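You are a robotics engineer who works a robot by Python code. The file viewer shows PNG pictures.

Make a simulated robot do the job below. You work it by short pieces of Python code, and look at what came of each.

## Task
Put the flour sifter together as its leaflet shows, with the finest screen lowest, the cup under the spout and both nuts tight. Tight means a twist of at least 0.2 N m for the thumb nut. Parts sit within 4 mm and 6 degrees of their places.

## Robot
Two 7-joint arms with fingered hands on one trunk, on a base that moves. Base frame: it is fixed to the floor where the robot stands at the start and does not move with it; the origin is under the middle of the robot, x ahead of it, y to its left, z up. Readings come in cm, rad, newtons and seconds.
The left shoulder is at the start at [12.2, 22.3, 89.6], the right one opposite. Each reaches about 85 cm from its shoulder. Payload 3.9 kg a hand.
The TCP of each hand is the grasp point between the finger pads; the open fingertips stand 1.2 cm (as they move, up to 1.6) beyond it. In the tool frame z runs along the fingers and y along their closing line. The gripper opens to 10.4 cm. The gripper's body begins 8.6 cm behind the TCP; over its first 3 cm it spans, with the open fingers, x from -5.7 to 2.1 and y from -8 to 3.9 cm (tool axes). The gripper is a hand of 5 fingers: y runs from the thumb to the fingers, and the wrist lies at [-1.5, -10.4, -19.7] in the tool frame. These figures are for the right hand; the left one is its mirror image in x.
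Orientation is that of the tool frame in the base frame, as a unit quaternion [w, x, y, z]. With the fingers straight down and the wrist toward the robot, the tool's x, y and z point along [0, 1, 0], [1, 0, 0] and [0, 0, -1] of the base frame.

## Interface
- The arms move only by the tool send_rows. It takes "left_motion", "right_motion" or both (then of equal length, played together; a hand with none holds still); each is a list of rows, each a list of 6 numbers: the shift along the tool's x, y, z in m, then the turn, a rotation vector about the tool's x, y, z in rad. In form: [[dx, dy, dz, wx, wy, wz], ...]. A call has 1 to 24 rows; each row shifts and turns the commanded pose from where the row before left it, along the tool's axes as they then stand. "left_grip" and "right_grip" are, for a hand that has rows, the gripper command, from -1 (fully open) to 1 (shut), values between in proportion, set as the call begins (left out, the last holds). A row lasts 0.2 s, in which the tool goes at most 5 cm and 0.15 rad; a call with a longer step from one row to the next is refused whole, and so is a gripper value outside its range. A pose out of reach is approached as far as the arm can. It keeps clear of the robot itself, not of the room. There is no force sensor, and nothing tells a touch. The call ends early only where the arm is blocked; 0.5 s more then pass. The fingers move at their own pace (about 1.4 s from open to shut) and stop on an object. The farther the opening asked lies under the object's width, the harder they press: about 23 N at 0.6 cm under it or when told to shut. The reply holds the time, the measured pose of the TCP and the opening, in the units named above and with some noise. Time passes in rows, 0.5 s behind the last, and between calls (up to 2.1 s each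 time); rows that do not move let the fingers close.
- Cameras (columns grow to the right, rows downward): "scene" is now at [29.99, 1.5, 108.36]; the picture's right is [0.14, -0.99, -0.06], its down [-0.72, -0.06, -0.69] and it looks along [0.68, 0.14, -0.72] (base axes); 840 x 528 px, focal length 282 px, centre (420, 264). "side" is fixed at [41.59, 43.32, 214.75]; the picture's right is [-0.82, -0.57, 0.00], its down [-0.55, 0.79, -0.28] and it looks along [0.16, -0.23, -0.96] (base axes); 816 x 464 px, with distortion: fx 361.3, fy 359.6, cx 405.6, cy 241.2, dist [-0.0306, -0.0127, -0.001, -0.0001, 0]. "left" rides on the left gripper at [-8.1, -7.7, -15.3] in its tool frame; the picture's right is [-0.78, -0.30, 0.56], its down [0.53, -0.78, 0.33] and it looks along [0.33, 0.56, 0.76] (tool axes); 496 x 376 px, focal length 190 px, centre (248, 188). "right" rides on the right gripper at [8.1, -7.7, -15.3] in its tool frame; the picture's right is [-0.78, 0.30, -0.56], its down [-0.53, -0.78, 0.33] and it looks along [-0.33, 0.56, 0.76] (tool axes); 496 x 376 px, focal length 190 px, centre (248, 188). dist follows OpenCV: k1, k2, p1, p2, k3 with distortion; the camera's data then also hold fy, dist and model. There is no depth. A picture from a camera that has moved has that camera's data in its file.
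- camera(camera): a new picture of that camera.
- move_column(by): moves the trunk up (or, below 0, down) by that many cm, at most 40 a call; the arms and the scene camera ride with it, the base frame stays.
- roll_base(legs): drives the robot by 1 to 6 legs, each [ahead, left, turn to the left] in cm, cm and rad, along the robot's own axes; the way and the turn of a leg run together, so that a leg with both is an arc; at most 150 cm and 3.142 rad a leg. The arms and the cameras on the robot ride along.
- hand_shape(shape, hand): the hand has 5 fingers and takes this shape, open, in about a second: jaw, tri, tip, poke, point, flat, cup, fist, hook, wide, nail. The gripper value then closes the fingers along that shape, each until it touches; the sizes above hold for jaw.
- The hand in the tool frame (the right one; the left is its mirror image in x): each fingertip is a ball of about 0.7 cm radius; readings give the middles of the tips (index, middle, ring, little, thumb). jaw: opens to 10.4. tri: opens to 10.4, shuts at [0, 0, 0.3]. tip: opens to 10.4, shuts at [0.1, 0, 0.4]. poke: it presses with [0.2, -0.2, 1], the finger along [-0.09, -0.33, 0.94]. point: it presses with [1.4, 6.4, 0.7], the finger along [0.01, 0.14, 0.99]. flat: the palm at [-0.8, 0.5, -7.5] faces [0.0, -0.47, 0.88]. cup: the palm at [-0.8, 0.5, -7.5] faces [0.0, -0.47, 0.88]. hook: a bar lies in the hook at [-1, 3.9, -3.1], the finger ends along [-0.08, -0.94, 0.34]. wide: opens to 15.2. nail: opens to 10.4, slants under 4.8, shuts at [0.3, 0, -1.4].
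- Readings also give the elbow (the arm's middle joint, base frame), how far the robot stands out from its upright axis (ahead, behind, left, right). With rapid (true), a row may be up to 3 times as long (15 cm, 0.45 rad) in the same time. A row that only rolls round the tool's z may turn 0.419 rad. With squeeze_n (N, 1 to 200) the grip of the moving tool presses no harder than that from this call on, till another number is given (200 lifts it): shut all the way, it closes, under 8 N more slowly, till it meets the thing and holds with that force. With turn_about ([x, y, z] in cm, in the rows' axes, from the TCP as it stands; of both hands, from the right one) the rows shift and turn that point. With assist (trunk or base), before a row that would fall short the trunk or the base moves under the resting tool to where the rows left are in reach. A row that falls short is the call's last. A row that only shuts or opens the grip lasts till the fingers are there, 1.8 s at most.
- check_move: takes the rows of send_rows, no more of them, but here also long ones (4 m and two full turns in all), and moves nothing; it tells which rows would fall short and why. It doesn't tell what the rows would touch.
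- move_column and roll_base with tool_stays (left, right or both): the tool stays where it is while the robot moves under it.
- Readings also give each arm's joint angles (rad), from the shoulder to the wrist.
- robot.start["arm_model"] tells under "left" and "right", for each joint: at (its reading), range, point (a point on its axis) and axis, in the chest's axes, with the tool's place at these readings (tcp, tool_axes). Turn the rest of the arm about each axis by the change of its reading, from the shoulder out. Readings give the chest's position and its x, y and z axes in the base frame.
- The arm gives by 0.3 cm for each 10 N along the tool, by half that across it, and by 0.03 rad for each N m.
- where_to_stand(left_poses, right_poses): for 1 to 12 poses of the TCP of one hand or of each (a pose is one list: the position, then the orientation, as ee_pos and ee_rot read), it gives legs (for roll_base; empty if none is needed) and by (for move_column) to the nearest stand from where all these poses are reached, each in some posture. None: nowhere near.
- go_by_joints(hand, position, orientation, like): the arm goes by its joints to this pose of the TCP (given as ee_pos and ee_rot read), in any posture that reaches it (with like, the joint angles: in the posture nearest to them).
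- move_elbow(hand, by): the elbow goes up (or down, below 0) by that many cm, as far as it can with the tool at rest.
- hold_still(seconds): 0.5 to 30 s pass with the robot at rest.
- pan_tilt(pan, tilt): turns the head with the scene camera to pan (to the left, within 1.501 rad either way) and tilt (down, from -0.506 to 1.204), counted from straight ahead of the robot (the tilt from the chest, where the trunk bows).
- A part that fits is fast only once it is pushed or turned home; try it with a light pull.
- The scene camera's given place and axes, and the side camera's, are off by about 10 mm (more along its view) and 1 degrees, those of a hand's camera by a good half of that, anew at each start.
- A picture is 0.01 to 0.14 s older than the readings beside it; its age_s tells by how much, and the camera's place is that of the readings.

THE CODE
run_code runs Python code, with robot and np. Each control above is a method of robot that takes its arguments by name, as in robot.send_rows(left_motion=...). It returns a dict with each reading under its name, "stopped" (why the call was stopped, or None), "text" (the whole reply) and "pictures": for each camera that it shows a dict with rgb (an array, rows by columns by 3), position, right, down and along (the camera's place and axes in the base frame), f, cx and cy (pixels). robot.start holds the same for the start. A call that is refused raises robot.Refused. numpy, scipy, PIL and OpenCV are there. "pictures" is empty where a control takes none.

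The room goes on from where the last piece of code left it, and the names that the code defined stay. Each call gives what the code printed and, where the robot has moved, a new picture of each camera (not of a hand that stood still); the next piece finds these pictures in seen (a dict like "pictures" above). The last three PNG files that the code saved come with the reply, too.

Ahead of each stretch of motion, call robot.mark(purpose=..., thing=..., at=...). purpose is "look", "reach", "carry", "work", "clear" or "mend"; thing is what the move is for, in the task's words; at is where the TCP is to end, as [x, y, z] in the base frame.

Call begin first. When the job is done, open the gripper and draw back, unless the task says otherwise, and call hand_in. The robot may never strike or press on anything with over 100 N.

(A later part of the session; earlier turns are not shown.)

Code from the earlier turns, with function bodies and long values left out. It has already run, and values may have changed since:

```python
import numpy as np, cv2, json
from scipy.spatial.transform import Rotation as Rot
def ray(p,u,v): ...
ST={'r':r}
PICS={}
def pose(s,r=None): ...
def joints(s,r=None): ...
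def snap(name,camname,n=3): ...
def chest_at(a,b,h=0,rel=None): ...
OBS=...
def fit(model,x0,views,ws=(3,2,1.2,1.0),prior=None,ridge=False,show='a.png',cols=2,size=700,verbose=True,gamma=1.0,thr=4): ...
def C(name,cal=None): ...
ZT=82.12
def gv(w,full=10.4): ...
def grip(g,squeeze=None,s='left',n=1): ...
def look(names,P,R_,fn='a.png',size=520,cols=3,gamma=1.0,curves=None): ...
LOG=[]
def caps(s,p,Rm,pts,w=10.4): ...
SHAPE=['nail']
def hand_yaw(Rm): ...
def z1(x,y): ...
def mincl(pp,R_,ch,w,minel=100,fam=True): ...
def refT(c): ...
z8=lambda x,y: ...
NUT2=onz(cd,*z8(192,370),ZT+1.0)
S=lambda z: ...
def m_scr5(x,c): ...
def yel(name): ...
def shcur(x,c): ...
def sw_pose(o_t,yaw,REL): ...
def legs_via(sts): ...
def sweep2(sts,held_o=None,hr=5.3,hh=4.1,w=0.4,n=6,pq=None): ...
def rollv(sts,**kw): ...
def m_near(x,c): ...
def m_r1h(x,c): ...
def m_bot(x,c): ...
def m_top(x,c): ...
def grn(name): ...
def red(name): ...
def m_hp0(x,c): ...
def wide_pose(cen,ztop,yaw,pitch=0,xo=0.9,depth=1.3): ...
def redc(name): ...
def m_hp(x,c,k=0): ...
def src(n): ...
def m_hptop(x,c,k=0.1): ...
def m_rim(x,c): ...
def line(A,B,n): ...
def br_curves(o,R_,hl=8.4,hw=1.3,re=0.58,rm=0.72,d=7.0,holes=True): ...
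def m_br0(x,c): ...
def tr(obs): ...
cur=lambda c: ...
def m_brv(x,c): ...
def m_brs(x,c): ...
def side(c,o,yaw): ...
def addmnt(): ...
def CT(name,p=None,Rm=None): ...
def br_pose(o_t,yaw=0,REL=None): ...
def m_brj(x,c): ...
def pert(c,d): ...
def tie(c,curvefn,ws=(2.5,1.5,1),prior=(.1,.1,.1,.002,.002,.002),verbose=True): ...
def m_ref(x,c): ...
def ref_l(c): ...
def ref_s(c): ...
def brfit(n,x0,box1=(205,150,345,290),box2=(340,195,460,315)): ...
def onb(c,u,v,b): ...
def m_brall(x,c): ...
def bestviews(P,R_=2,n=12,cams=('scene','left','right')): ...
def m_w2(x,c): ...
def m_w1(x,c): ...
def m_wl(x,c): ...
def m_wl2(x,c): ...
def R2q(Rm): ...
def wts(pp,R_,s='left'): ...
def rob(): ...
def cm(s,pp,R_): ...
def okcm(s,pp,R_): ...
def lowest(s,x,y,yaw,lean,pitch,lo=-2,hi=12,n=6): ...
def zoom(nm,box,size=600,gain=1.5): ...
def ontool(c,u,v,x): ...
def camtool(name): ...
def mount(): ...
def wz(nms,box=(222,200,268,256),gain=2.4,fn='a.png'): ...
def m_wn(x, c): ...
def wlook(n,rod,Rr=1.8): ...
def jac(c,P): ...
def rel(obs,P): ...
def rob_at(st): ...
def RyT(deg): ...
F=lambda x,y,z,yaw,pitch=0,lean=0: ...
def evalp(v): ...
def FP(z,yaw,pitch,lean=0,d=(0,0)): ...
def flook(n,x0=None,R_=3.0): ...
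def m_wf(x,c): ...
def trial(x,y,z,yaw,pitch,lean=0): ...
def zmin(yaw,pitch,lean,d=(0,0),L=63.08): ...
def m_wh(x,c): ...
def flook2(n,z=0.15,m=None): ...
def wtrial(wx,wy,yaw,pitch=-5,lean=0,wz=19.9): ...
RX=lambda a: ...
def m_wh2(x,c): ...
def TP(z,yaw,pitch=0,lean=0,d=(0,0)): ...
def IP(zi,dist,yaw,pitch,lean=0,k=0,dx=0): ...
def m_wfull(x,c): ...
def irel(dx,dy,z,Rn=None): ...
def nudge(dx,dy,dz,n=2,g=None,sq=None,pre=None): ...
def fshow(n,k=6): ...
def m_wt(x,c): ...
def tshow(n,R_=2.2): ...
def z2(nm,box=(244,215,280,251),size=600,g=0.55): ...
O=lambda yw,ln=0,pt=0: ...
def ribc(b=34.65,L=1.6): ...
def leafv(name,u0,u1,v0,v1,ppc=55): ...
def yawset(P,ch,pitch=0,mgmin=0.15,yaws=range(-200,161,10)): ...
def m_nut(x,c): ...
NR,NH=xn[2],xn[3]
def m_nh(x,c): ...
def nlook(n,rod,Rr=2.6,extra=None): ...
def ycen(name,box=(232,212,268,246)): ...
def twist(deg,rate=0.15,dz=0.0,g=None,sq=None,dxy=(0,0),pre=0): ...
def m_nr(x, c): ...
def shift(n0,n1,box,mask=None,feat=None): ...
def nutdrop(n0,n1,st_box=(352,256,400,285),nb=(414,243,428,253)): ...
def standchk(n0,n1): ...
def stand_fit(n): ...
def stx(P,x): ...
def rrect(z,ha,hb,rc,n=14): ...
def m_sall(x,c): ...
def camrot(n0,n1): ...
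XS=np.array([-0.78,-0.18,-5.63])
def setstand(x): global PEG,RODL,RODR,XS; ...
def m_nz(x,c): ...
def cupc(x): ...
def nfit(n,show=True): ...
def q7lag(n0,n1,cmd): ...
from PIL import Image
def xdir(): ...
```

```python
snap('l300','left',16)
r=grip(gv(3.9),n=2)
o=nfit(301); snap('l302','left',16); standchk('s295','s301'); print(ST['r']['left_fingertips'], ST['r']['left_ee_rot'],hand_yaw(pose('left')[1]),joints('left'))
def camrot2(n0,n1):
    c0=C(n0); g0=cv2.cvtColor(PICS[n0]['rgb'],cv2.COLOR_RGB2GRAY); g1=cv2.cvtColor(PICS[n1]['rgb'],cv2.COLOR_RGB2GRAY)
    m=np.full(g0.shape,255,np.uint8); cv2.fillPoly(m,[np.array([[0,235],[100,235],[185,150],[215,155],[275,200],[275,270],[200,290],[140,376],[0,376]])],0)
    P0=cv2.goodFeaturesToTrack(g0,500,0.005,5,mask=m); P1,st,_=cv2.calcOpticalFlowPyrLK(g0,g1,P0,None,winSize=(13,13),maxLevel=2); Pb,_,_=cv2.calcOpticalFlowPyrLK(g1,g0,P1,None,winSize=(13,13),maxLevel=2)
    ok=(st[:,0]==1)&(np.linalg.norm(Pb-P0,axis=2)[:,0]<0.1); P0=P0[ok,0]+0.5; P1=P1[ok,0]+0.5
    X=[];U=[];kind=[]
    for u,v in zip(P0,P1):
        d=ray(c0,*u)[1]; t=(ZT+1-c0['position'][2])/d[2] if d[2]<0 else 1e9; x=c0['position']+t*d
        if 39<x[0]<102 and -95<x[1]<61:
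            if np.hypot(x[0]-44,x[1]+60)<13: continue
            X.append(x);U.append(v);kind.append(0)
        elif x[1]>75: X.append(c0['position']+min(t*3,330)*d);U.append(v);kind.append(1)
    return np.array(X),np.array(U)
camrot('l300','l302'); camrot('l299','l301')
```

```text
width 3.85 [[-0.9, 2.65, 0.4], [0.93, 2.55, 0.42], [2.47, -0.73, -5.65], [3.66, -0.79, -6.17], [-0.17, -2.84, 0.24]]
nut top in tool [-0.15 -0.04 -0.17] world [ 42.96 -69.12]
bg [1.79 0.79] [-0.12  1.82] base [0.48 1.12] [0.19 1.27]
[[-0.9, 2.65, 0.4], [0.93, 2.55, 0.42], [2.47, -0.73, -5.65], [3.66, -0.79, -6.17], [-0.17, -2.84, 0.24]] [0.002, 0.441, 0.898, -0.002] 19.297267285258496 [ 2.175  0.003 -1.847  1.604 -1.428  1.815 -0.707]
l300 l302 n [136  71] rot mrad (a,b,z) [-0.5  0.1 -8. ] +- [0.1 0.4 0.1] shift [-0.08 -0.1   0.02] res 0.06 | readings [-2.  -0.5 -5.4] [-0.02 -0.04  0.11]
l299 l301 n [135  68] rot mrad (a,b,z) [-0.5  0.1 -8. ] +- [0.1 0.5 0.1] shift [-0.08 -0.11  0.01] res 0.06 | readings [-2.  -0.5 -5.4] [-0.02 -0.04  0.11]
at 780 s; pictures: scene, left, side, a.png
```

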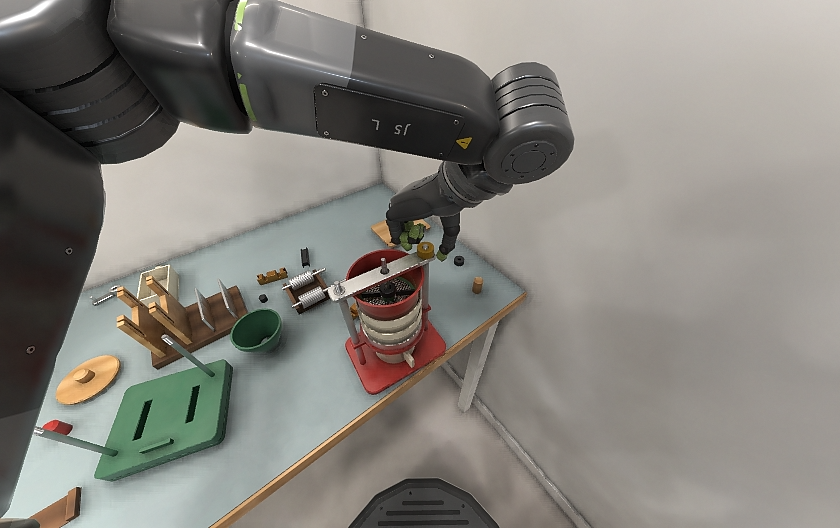

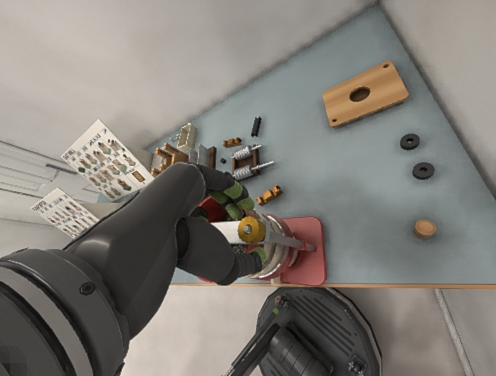

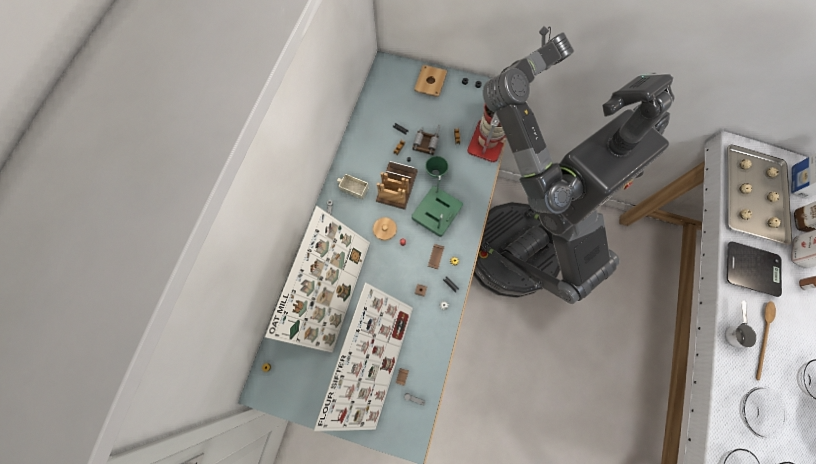

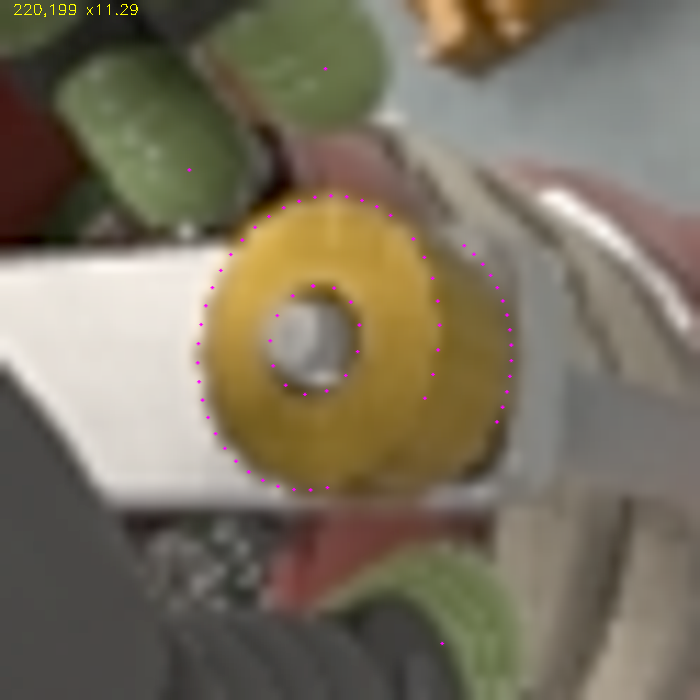

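```python
for i,(s,q0,ch,poses,q1) in enumerate(LOG):
    if ch[0][1]>60:
        print(i,s,'chest',ch[0].round(1),'n',len(poses),'from',poses[0][0].round(1),'yaw %.0f'%hand_yaw(poses[0][1]),'to',poses[-1][0].round(1),'yaw %.0f'%hand_yaw(poses[-1][1]),'z',poses[-1][1][:,2].round(2),q1.round(2))
print(bestviews(NUT2))
look([b[1] for b in bestviews(NUT2)[:6]],NUT2,8,size=500,cols=3)
print([ (k) for k in (OBS.keys() if isinstance(OBS,dict) else [o[0] for o in OBS])])
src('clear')
```

```text
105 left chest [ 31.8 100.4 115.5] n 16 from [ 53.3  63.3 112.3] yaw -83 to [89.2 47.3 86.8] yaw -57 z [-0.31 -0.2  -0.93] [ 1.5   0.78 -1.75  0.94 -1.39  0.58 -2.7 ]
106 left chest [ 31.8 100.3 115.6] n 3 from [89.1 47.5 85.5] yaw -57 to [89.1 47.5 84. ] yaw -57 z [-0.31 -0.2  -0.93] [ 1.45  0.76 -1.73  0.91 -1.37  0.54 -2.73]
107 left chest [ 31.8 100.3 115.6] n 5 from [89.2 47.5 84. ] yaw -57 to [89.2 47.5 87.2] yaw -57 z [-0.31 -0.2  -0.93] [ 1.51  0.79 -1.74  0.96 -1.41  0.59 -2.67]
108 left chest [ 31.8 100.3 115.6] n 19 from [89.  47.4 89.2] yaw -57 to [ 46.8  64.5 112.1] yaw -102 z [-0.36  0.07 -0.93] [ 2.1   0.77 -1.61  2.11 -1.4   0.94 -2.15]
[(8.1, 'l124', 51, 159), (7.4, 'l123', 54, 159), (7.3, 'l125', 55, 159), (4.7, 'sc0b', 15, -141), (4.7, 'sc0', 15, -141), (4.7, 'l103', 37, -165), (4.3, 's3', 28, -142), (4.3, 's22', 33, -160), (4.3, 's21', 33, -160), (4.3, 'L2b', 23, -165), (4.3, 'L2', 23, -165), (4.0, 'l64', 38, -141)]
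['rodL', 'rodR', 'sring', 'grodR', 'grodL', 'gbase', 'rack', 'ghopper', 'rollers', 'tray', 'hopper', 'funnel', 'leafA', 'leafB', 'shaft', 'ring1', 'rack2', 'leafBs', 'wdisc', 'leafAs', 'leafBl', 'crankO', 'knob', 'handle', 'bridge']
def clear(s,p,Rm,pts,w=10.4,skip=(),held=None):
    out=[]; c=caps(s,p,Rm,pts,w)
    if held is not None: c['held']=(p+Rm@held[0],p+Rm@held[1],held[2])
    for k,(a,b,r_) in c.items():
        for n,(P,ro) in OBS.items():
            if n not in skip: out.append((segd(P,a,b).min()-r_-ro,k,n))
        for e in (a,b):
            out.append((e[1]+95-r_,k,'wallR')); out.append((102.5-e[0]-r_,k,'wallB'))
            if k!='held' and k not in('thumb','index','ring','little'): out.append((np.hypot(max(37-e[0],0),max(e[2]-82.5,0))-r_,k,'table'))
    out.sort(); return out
at 780 s; pictures: a.png
```

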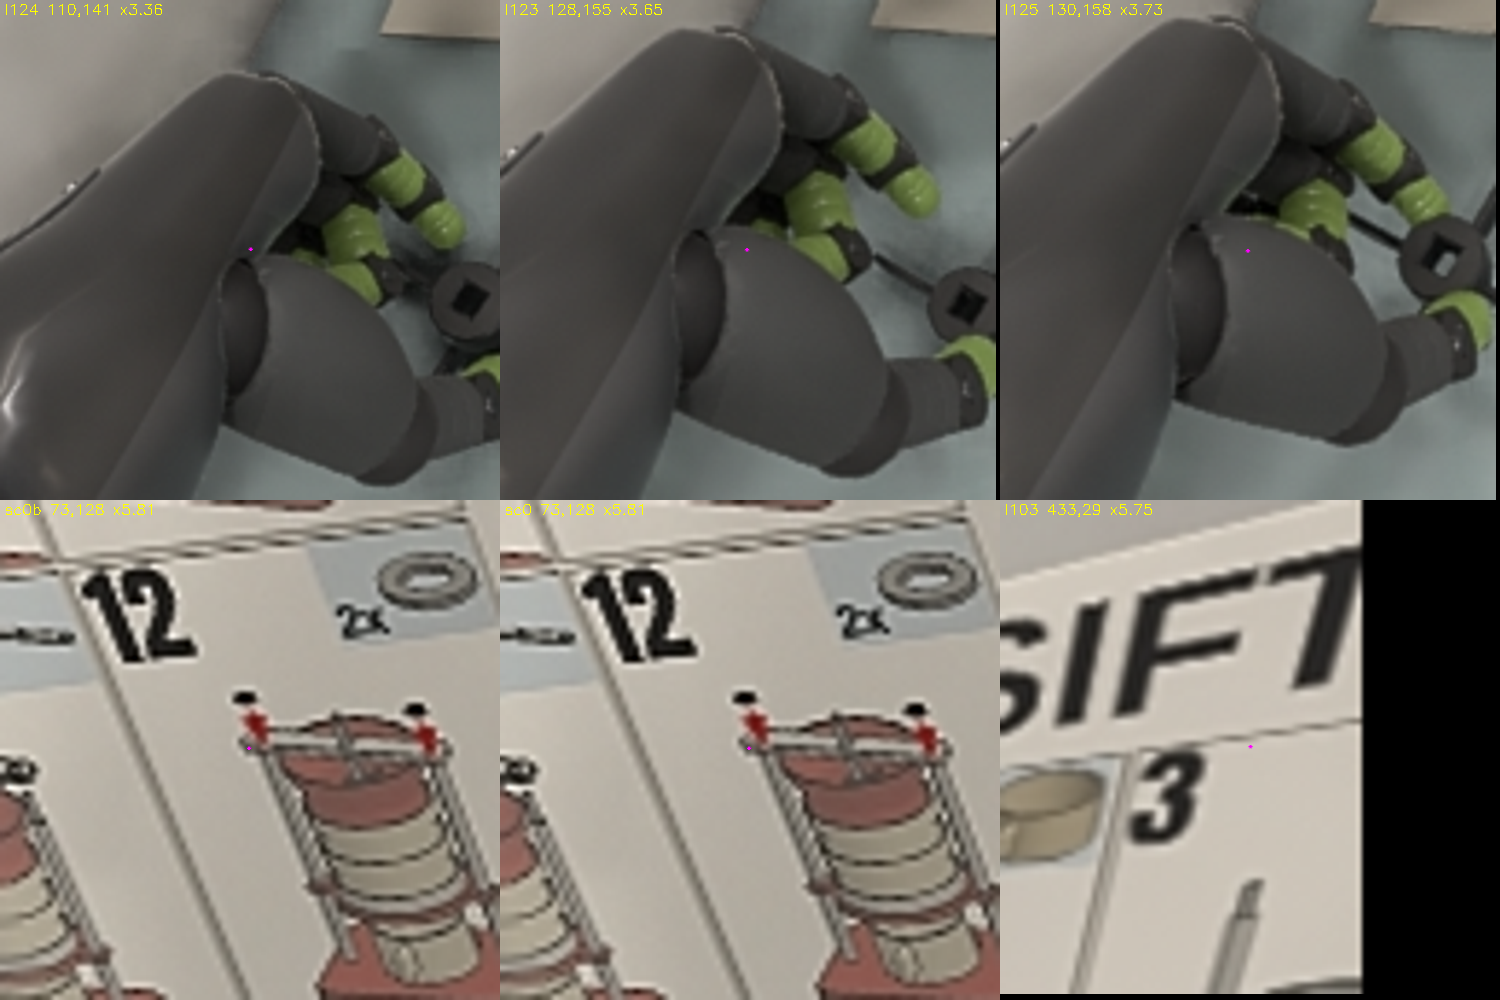

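```python
look(['s122','s125','s126'],NUT2,10,size=600,cols=3,fn='a.png')
Image.fromarray(PICS['s126']['rgb']).resize((1260,792),Image.LANCZOS).save('b.png')
for i in range(100,112):
    s,q0,ch,poses,q1=LOG[i]
    print(i,s,'chest',ch[0].round(1),'n',len(poses),'from',poses[0][0].round(1),'yaw %.0f'%hand_yaw(poses[0][1]),'to',poses[-1][0].round(1),'yaw %.0f'%hand_yaw(poses[-1][1]),'z',poses[-1][1][:,2].round(2),q1.round(2))
print(np.array([p for p,_ in LOG[105][3]]).round(1)); print(np.array([p for p,_ in LOG[108][3]]).round(1))
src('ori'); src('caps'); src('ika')
for k in ['rodL','rodR','bridge','shaft','hopper','ring1','leafA','leafB','leafBs','leafAs','leafBl','handle','crankO','knob']:
    P,ro=OBS[k]; print(k,P.min(0).round(1),P.max(0).round(1),ro)
print(PICS['s126'].keys(), C('s126')['along'])
```

```text
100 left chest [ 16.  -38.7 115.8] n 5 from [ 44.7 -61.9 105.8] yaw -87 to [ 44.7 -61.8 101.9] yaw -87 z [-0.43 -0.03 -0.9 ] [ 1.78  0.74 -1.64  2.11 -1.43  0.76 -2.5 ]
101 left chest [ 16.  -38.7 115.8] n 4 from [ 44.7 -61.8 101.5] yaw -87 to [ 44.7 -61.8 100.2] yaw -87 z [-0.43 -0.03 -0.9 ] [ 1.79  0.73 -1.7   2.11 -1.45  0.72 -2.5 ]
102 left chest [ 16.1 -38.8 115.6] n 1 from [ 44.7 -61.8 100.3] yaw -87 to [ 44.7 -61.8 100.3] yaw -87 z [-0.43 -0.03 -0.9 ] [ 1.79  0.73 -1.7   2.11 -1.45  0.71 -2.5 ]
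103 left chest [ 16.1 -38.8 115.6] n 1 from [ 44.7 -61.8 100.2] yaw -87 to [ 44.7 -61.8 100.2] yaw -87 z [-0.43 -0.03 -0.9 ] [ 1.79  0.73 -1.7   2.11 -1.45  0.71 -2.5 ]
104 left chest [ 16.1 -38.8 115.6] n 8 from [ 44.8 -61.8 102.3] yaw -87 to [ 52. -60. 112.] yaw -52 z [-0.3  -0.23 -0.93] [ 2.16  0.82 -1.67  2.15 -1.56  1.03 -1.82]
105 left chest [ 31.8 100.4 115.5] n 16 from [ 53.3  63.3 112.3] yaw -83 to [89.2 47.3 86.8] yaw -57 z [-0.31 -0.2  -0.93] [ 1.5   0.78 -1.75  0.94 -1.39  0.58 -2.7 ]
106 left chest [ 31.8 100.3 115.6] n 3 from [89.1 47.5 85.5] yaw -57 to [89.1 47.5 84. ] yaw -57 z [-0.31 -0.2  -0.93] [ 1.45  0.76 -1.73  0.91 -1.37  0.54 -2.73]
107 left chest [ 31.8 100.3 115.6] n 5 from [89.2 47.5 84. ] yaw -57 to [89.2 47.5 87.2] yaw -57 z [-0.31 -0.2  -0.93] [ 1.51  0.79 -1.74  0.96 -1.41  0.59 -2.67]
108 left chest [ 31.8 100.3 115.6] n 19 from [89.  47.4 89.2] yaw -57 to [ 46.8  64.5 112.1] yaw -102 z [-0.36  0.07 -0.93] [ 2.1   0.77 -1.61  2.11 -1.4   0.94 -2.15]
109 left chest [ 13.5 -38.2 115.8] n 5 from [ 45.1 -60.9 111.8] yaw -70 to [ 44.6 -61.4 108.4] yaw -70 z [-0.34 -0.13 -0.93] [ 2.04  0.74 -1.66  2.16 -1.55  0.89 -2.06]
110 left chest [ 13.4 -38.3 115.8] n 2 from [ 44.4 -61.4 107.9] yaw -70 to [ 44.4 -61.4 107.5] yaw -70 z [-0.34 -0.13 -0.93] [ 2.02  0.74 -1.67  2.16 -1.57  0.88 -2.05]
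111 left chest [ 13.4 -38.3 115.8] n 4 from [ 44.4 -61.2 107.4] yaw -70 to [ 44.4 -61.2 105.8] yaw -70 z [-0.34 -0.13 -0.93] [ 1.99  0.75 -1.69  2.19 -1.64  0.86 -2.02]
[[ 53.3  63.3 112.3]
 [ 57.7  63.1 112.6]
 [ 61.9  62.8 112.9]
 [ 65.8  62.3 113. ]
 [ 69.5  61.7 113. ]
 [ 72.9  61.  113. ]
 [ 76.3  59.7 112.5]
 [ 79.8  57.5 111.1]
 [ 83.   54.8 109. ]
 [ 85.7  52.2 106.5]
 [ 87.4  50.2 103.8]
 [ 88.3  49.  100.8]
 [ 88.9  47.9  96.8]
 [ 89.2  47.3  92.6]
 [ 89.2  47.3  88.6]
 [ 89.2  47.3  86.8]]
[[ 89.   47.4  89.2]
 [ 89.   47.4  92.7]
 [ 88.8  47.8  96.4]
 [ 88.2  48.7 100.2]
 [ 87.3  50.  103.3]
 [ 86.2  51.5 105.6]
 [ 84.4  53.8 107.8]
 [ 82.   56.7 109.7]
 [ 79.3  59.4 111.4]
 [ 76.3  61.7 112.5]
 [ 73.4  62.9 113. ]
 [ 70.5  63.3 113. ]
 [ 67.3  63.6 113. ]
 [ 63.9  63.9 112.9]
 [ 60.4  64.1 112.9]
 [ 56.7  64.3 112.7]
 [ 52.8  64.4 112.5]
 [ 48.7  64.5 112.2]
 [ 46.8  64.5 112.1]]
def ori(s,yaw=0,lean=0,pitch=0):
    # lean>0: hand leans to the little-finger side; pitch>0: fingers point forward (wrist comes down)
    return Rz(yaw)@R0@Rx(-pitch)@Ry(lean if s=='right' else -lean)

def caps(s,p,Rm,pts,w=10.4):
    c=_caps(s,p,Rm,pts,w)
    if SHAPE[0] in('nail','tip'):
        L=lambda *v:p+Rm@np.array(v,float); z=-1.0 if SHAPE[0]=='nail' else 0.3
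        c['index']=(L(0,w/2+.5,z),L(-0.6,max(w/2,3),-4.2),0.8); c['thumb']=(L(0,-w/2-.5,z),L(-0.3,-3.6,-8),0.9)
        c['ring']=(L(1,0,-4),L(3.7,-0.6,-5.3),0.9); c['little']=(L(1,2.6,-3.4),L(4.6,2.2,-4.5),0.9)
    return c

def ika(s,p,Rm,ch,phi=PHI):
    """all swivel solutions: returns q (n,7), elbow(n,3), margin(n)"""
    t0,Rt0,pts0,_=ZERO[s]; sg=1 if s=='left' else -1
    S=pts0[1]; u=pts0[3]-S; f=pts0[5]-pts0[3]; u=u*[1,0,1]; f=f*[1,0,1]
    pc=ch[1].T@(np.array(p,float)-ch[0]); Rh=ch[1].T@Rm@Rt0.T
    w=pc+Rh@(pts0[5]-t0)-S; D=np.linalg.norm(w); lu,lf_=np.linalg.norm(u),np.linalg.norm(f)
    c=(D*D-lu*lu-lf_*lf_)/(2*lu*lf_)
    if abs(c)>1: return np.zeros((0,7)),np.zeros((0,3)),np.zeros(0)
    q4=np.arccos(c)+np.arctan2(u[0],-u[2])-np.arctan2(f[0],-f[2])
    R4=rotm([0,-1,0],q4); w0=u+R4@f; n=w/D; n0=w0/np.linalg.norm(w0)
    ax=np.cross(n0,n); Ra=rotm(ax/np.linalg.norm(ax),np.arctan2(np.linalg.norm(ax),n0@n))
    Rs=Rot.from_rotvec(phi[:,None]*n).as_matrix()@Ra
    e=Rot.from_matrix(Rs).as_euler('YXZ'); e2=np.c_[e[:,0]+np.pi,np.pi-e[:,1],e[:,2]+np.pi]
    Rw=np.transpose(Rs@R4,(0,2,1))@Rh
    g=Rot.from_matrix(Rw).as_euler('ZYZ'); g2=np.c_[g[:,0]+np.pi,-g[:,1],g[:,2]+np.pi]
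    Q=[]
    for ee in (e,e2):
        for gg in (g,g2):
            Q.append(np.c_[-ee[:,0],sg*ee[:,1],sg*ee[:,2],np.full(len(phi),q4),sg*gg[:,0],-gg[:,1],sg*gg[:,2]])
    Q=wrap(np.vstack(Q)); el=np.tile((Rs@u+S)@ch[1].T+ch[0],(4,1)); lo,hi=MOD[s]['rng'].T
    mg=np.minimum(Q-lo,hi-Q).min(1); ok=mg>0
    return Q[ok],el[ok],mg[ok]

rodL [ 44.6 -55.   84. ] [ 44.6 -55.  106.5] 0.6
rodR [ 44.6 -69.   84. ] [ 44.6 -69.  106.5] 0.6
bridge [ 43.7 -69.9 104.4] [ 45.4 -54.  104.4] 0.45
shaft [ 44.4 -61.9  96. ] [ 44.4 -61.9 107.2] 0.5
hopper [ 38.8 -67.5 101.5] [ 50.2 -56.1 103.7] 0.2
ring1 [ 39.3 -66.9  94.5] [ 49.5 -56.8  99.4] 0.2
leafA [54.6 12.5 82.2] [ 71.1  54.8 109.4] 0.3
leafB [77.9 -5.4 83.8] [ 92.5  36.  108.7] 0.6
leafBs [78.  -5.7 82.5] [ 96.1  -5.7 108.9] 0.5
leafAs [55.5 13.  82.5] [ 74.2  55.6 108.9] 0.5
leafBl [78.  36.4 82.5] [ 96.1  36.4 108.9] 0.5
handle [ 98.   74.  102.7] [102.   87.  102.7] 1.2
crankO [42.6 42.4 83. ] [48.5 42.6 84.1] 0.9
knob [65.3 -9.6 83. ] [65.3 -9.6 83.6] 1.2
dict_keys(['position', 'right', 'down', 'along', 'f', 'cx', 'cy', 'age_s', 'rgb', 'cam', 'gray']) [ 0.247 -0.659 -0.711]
at 780 s; pictures: a.png, b.png
```

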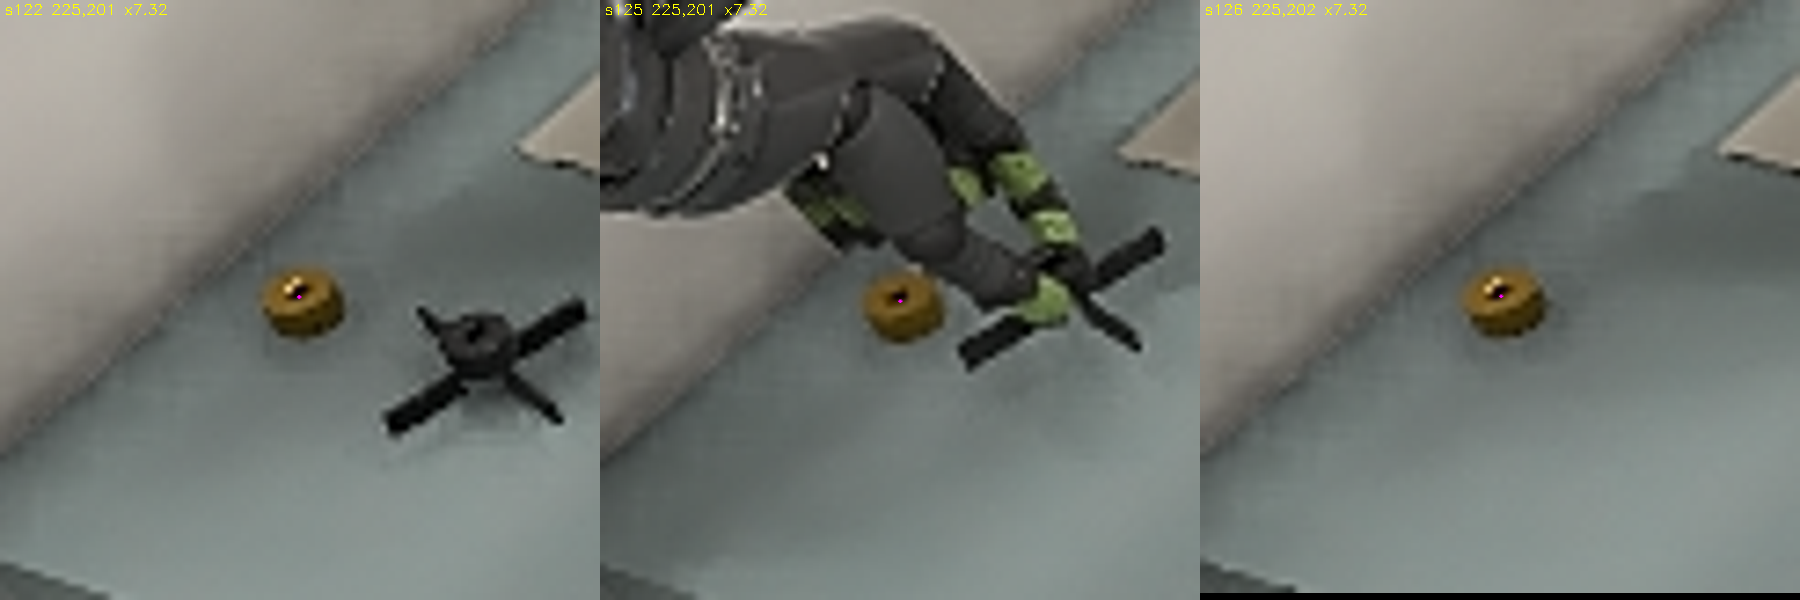

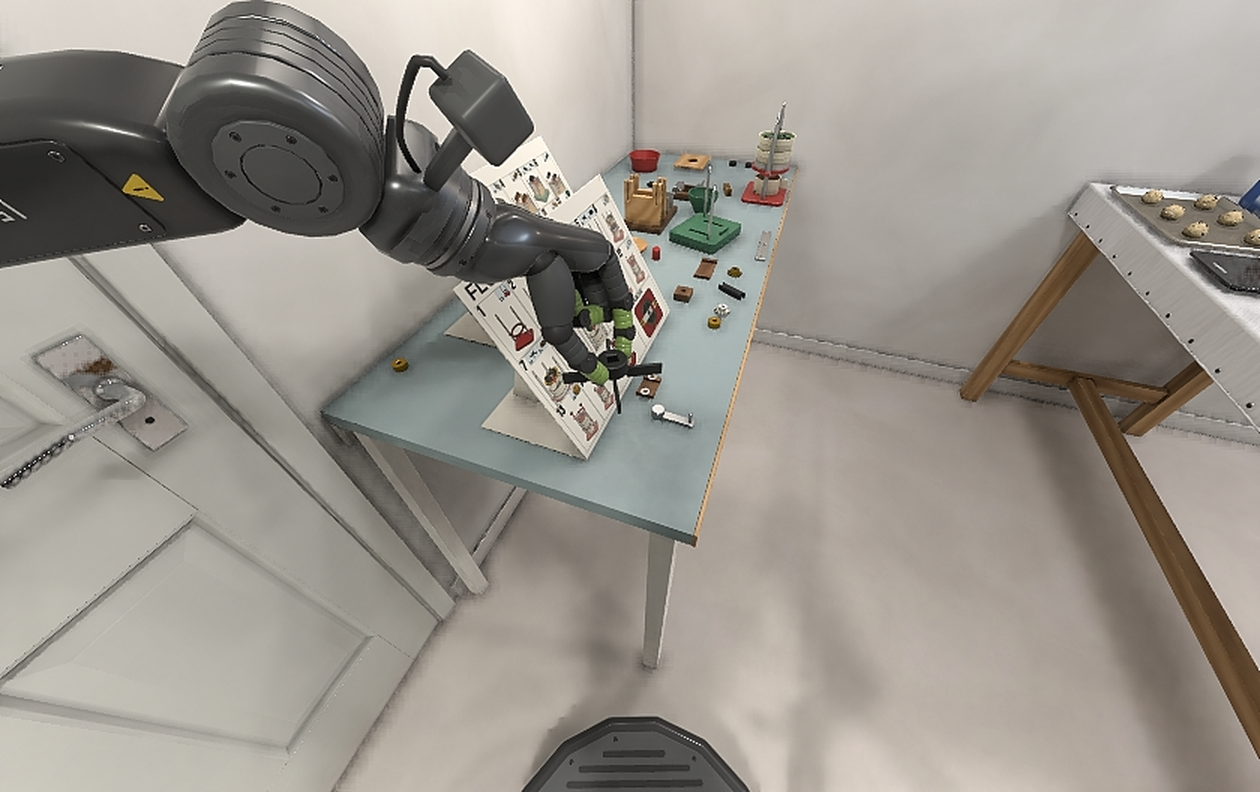

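```python
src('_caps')
look(['s126','s122'],np.array([100,50,ZT]),14,size=800,cols=2,fn='a.png',gamma=0.8,curves=lambda c:[np.array([[a,b,ZT] for b in np.linspace(36,61,14)]) for a in (101.5,103.5)]+m_nut([NUT2[0],NUT2[1],NR,NH],c))
x=fit(lambda x,c:m_nut([x[0],x[1],NR,NH],c),NUT2[:2],['s122','s126'],ws=(2,1.2),show='b.png',size=400)
for i in range(len(LOG)-45,len(LOG)):
    s,q0,ch,poses,q1=LOG[i]
    print(i,s,'chest',ch[0].round(1),'n',len(poses),'to',poses[-1][0].round(1),'yaw %.0f'%hand_yaw(poses[-1][1]),'z',poses[-1][1][:,2].round(2),q1.round(2))
```

```text
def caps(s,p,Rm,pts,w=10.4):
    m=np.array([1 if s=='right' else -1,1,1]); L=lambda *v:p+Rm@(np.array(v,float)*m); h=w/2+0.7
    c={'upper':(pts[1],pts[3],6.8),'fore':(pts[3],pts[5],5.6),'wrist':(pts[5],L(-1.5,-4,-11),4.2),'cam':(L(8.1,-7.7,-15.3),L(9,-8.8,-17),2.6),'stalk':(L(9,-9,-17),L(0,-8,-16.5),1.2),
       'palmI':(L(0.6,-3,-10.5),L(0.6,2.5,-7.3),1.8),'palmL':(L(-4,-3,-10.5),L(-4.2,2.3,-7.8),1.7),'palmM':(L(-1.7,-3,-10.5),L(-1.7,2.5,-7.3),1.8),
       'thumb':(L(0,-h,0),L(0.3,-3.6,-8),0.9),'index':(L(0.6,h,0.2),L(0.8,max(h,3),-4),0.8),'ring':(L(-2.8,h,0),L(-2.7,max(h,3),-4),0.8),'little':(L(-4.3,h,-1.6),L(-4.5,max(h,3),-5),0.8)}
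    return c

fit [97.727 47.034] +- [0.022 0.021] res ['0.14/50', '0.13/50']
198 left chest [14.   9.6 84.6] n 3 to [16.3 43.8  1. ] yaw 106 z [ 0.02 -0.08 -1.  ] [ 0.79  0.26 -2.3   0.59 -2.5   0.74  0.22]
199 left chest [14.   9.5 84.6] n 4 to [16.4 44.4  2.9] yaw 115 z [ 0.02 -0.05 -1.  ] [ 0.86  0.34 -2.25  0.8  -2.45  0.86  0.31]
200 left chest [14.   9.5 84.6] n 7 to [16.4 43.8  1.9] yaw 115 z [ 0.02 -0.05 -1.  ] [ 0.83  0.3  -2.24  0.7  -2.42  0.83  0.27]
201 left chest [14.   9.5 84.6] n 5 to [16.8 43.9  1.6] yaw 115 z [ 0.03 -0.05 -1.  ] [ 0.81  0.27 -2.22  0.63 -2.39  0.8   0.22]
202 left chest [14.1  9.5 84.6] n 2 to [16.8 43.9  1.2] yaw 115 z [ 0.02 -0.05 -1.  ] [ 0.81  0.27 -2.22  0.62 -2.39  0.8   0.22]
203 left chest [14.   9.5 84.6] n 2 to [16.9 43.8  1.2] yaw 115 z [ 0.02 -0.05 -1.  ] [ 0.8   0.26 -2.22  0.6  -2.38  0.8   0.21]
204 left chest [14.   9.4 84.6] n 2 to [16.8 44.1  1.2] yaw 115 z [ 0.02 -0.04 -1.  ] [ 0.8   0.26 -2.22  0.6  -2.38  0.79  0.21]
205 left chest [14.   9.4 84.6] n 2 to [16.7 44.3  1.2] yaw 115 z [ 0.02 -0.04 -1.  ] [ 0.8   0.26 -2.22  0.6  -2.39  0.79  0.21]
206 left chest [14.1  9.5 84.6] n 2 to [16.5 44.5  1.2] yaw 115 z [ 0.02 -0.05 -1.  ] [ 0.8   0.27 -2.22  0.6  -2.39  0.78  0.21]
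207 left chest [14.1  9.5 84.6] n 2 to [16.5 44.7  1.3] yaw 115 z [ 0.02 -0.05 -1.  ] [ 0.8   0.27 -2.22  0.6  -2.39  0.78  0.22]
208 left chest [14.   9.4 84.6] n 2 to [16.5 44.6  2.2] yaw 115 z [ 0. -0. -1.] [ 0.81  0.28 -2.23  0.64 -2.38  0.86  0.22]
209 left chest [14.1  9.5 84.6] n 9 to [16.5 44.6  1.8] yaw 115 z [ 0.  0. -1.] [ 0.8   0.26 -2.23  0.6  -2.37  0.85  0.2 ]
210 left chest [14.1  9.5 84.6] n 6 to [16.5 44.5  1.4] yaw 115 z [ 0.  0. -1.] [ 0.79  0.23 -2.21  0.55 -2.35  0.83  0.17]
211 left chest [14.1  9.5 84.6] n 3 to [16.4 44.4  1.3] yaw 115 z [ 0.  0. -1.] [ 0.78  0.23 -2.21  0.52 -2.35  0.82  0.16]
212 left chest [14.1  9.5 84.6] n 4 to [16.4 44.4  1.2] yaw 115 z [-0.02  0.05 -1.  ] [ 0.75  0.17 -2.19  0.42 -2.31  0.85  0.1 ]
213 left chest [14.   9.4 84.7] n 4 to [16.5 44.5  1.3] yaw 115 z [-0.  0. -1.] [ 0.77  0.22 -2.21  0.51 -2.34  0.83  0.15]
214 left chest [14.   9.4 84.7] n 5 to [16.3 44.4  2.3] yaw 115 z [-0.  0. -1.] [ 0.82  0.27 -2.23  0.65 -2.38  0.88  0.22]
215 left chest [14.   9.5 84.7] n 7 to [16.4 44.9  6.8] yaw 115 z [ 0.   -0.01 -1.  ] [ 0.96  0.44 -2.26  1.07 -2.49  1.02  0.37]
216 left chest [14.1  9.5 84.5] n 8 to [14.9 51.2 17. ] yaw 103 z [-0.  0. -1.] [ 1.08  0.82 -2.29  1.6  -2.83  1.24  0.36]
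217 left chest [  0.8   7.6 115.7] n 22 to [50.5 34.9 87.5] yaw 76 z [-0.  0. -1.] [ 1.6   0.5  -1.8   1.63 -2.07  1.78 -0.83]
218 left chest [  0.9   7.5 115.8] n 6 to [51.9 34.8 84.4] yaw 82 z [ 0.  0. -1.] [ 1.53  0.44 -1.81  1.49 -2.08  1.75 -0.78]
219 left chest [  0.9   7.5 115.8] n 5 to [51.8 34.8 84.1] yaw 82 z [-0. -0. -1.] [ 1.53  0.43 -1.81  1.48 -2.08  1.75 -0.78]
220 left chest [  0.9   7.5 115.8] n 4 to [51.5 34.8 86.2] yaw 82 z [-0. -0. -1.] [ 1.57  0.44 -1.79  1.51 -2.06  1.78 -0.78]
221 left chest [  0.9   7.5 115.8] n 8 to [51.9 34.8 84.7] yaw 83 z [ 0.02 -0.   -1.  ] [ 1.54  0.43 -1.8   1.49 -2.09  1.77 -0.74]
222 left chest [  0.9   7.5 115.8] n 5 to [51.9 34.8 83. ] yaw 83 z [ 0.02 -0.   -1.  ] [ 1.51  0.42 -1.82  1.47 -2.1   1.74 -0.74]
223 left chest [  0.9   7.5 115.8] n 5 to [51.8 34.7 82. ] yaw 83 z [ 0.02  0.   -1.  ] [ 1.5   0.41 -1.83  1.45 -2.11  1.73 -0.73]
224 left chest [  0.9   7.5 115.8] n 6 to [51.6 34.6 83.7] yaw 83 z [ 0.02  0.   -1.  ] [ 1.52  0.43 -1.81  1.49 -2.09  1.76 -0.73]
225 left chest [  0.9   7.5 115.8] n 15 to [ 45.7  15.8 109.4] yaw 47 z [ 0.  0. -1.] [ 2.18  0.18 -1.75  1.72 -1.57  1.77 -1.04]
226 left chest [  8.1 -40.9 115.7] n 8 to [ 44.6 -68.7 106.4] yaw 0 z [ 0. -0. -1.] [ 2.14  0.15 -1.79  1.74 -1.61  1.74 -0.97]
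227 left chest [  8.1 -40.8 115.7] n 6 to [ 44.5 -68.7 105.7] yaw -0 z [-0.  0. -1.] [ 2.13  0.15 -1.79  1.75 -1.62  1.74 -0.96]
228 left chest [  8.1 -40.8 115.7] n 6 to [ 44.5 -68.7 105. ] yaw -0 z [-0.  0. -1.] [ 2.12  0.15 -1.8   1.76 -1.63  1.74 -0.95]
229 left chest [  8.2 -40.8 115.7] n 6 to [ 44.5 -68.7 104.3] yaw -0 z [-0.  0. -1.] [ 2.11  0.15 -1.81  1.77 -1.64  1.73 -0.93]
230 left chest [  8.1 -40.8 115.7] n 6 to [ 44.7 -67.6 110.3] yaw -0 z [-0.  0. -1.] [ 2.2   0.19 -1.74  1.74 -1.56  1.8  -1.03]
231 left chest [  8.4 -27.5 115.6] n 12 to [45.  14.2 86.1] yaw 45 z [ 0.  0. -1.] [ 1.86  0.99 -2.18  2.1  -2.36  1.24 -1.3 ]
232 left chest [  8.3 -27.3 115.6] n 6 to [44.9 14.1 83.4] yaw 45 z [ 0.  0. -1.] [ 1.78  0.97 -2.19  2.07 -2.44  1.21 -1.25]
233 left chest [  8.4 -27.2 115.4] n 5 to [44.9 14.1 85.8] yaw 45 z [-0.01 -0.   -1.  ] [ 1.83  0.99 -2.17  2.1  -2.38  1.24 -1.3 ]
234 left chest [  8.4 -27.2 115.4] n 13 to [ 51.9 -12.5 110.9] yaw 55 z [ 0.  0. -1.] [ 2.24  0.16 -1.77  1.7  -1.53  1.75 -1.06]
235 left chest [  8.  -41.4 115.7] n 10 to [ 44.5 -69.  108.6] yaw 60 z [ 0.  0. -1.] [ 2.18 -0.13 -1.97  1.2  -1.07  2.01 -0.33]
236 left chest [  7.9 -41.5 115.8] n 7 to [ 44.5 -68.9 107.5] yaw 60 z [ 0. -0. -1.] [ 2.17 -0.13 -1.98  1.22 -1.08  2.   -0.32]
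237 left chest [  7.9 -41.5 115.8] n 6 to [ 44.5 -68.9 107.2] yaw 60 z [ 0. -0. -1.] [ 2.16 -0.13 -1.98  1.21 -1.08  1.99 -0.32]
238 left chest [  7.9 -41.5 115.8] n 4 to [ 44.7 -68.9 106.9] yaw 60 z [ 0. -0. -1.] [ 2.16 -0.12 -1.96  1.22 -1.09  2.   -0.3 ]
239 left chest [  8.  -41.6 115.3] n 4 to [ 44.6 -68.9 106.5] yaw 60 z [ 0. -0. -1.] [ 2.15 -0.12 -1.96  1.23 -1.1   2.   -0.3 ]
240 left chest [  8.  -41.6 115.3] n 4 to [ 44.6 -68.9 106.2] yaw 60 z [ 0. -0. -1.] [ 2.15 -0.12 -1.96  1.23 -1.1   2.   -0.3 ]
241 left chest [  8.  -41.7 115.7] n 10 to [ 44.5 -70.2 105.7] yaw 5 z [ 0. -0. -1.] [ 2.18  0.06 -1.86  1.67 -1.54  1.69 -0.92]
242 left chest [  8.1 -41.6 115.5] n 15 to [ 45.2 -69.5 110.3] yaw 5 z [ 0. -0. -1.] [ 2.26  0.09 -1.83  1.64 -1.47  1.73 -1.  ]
at 780 s; pictures: a.png, b.png
```

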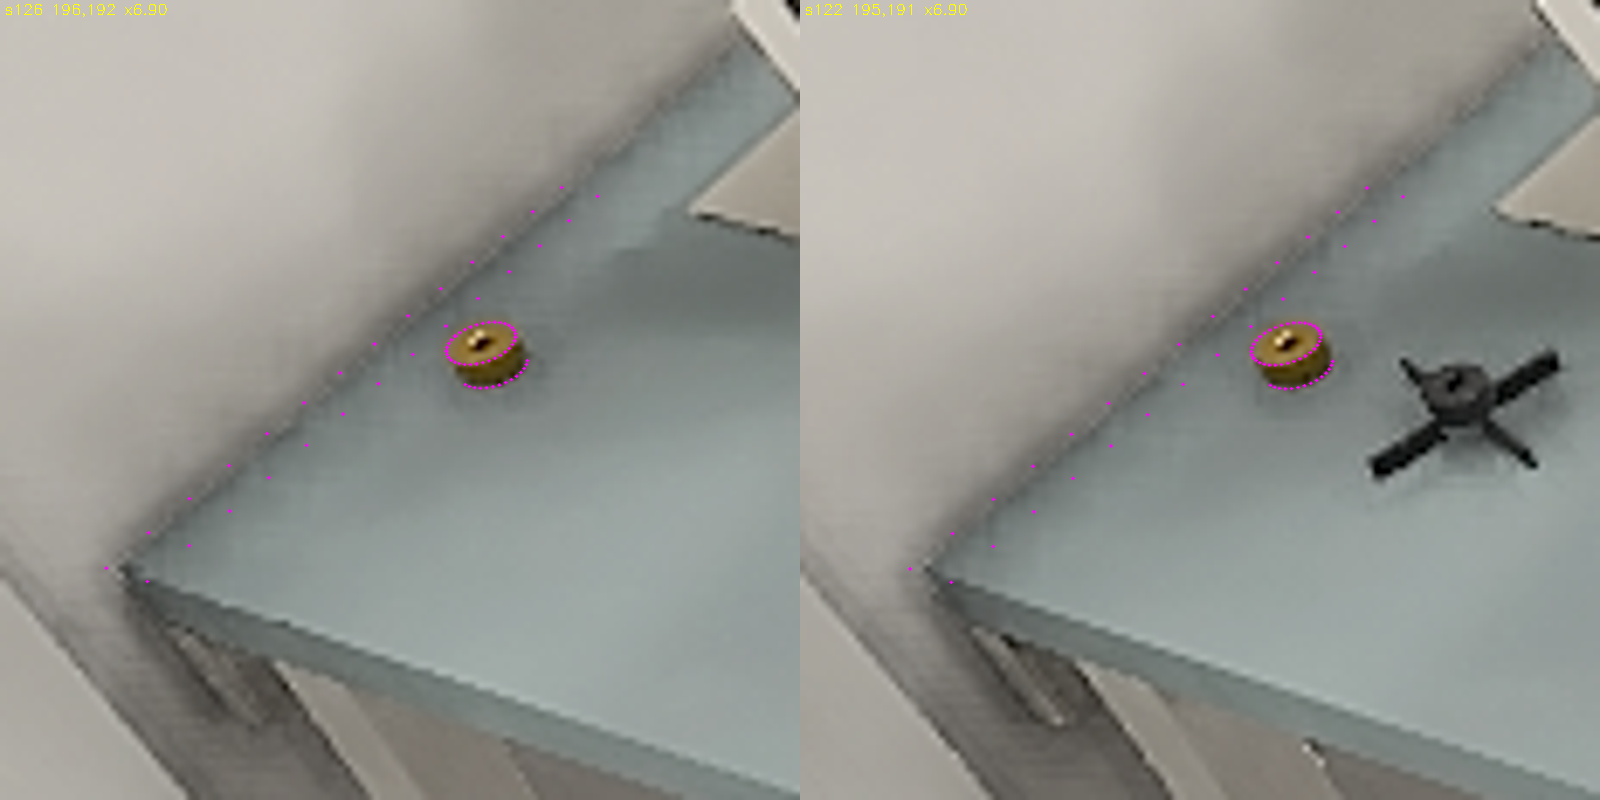

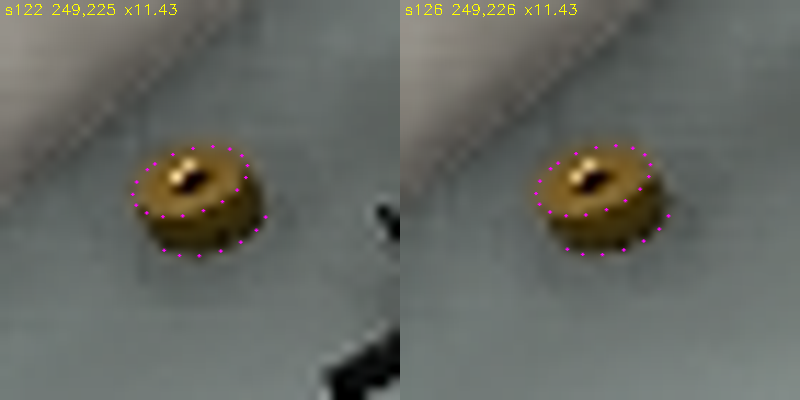

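```python
NUT2=np.array([97.73,47.03,ZT])
_caps2=caps
def caps(s,p,Rm,pts,w=10.4):
    c=_caps2(s,p,Rm,pts,w)
    if SHAPE[0]=='tri':
        L=lambda *v:p+Rm@np.array(v,float)
        c['index']=(L(-0.9,w/2+.7,0.3),L(-0.9,max(w/2+1.2,3.2),-4.2),0.85); c['ring']=(L(0.9,w/2+.7,0.3),L(1.0,max(w/2+1.2,3.2),-4.2),0.85); c['thumb']=(L(0,-w/2-.7,0.3),L(-0.3,-3.6,-8),0.9)
        c['little']=(L(2.8,2.8,-4.0),L(4.6,2.2,-4.5),0.9)
    return c
# update obstacles with the stand's new place
for k in ['rodL','rodR','bridge','shaft','hopper','ring1','sring','funnel']:
    P,ro=OBS[k]; OBS[k]=(np.array([stx(p_,XS) for p_ in P]),ro)
def tz(yaw,ta,tb):
    # tool z = (sin ta, sin tb, -1)
    z=np.array([np.sin(np.radians(ta)),np.sin(np.radians(tb)),0]); z[2]=-np.sqrt(1-z@z); ax=np.cross([0,0,-1],z); n_=np.linalg.norm(ax)
    return (Rot.from_rotvec(ax/n_*np.arcsin(n_)).as_matrix() if n_>1e-9 else np.eye(3))@O(yaw)
res=[]
for st in [(34,97.5,-1.22),(42,98,-1.22),(48,98,-1.3),(48,98,-1.1),(42,98,-1.0),(55,96,-1.3)]:
    ch=chest_at(*st)
    for yw in (-45,-30,-15,0):
        for ta,tb in [(0,0),(5,0),(5,-5),(10,0),(10,-5),(15,0)]:
            R_=tz(yw,ta,tb); pp=NUT2+[0,0,0.9]-R_@[0,0.1,0.35]
            b=mincl(pp,R_,ch,3.9,minel=95)
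            if b: res.append((b[0],st,yw,ta,tb,b[1:]))
res.sort(key=lambda r:-r[0]+0.06*np.hypot(r[3],r[4]))
for r in res[:25]: print(r)
```

```text
(2.77, (34, 97.5, -1.22), -15, 10, 0, (0.52, [1.51, 0.41, -2.05, 0.6, -2.07, 1.01, -1.64], [77.0, 79.0, 111.0], '1.3 ring-wallB'))
(2.77, (42, 98, -1.22), -15, 10, 0, (0.5, [1.46, 0.45, -1.78, 0.9, -2.36, 1.28, -1.48], [86.0, 80.0, 110.0], '1.3 ring-wallB'))
(2.77, (48, 98, -1.3), -15, 10, 0, (0.58, [1.57, 0.53, -1.98, 1.16, -2.26, 1.37, -1.24], [92.0, 78.0, 113.0], '1.3 ring-wallB'))
(2.77, (48, 98, -1.1), -15, 10, 0, (0.6, [1.5, 0.2, -1.91, 0.83, -2.26, 1.3, -1.41], [87.0, 80.0, 111.0], '1.3 ring-wallB'))
(2.77, (34, 97.5, -1.22), -15, 10, -5, (0.59, [1.51, 0.5, -1.97, 0.75, -2.22, 1.0, -1.5], [79.0, 81.0, 111.0], '1.3 ring-wallB'))
(2.77, (42, 98, -1.22), -15, 10, -5, (0.58, [1.55, 0.49, -1.99, 1.01, -2.29, 1.18, -1.3], [87.0, 81.0, 113.0], '1.3 ring-wallB'))
(2.77, (48, 98, -1.3), -15, 10, -5, (0.54, [1.58, 0.57, -2.0, 1.25, -2.32, 1.34, -1.13], [93.0, 79.0, 113.0], '1.3 ring-wallB'))
(2.77, (48, 98, -1.1), -15, 10, -5, (0.55, [1.55, 0.24, -2.02, 0.96, -2.25, 1.23, -1.26], [89.0, 80.0, 112.0], '1.3 ring-wallB'))
(2.69, (42, 98, -1.0), -15, 10, -5, (0.47, [1.43, 0.07, -1.81, 0.52, -2.33, 1.08, -1.57], [79.0, 82.0, 109.0], '1.3 ring-wallB'))
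(2.83, (34, 97.5, -1.22), -15, 15, 0, (0.57, [1.47, 0.43, -1.94, 0.65, -2.29, 1.08, -1.56], [77.0, 79.0, 110.0], '1.3 ring-wallB'))
(2.83, (42, 98, -1.22), -15, 15, 0, (0.53, [1.51, 0.42, -1.96, 0.92, -2.34, 1.27, -1.37], [85.0, 79.0, 111.0], '1.3 ring-wallB'))
(2.83, (48, 98, -1.3), -15, 15, 0, (0.51, [1.54, 0.51, -1.96, 1.16, -2.35, 1.44, -1.21], [92.0, 78.0, 112.0], '1.3 ring-wallB'))
(2.83, (48, 98, -1.1), -15, 15, 0, (0.57, [1.51, 0.16, -1.98, 0.84, -2.3, 1.32, -1.35], [86.0, 79.0, 111.0], '1.3 ring-wallB'))
(2.08, (42, 98, -1.22), -15, 5, 0, (0.55, [1.44, 0.47, -1.7, 0.87, -2.32, 1.26, -1.56], [86.0, 80.0, 110.0], '0.6 palmL-wallB'))
(2.08, (48, 98, -1.3), -15, 5, 0, (0.51, [1.44, 0.59, -1.69, 1.15, -2.35, 1.42, -1.37], [93.0, 80.0, 110.0], '0.6 palmL-wallB'))
(2.08, (48, 98, -1.1), -15, 5, 0, (0.56, [1.56, 0.2, -2.01, 0.82, -2.08, 1.22, -1.44], [88.0, 80.0, 113.0], '0.6 palmL-wallB'))
(2.65, (34, 97.5, -1.22), -30, 15, 0, (0.56, [1.51, 0.53, -1.97, 0.81, -2.3, 0.94, -1.72], [80.0, 81.0, 112.0], '1.1 little-wallB'))
(2.65, (48, 98, -1.1), -30, 15, 0, (0.54, [1.55, 0.26, -2.02, 1.0, -2.32, 1.18, -1.49], [89.0, 81.0, 112.0], '1.1 little-wallB'))
(2.65, (42, 98, -1.0), -30, 15, 0, (0.51, [1.46, 0.11, -1.9, 0.61, -2.32, 1.01, -1.77], [81.0, 82.0, 110.0], '1.1 little-wallB'))
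(2.64, (42, 98, -1.22), -30, 15, 0, (0.5, [1.55, 0.51, -1.99, 1.05, -2.37, 1.13, -1.53], [87.0, 81.0, 113.0], '1.1 little-wallB'))
(2.03, (34, 97.5, -1.22), -15, 5, 0, (0.48, [1.41, 0.43, -1.6, 0.52, -2.29, 1.08, -1.83], [77.0, 79.0, 109.0], '0.6 palmL-wallB'))
(2.07, (34, 97.5, -1.22), -15, 5, -5, (0.66, [1.49, 0.51, -1.89, 0.69, -2.14, 0.98, -1.62], [79.0, 81.0, 111.0], '0.6 palmL-wallB'))
(2.07, (42, 98, -1.22), -15, 5, -5, (0.63, [1.53, 0.52, -1.91, 0.98, -2.23, 1.16, -1.38], [87.0, 81.0, 112.0], '0.6 palmL-wallB'))
(2.07, (48, 98, -1.3), -15, 5, -5, (0.58, [1.55, 0.61, -1.92, 1.24, -2.28, 1.31, -1.2], [94.0, 80.0, 113.0], '0.6 palmL-wallB'))
(2.07, (48, 98, -1.1), -15, 5, -5, (0.62, [1.54, 0.27, -1.94, 0.94, -2.2, 1.21, -1.33], [89.0, 81.0, 112.0], '0.6 palmL-wallB'))
at 780 s; pictures: none, as the robot has not moved
```

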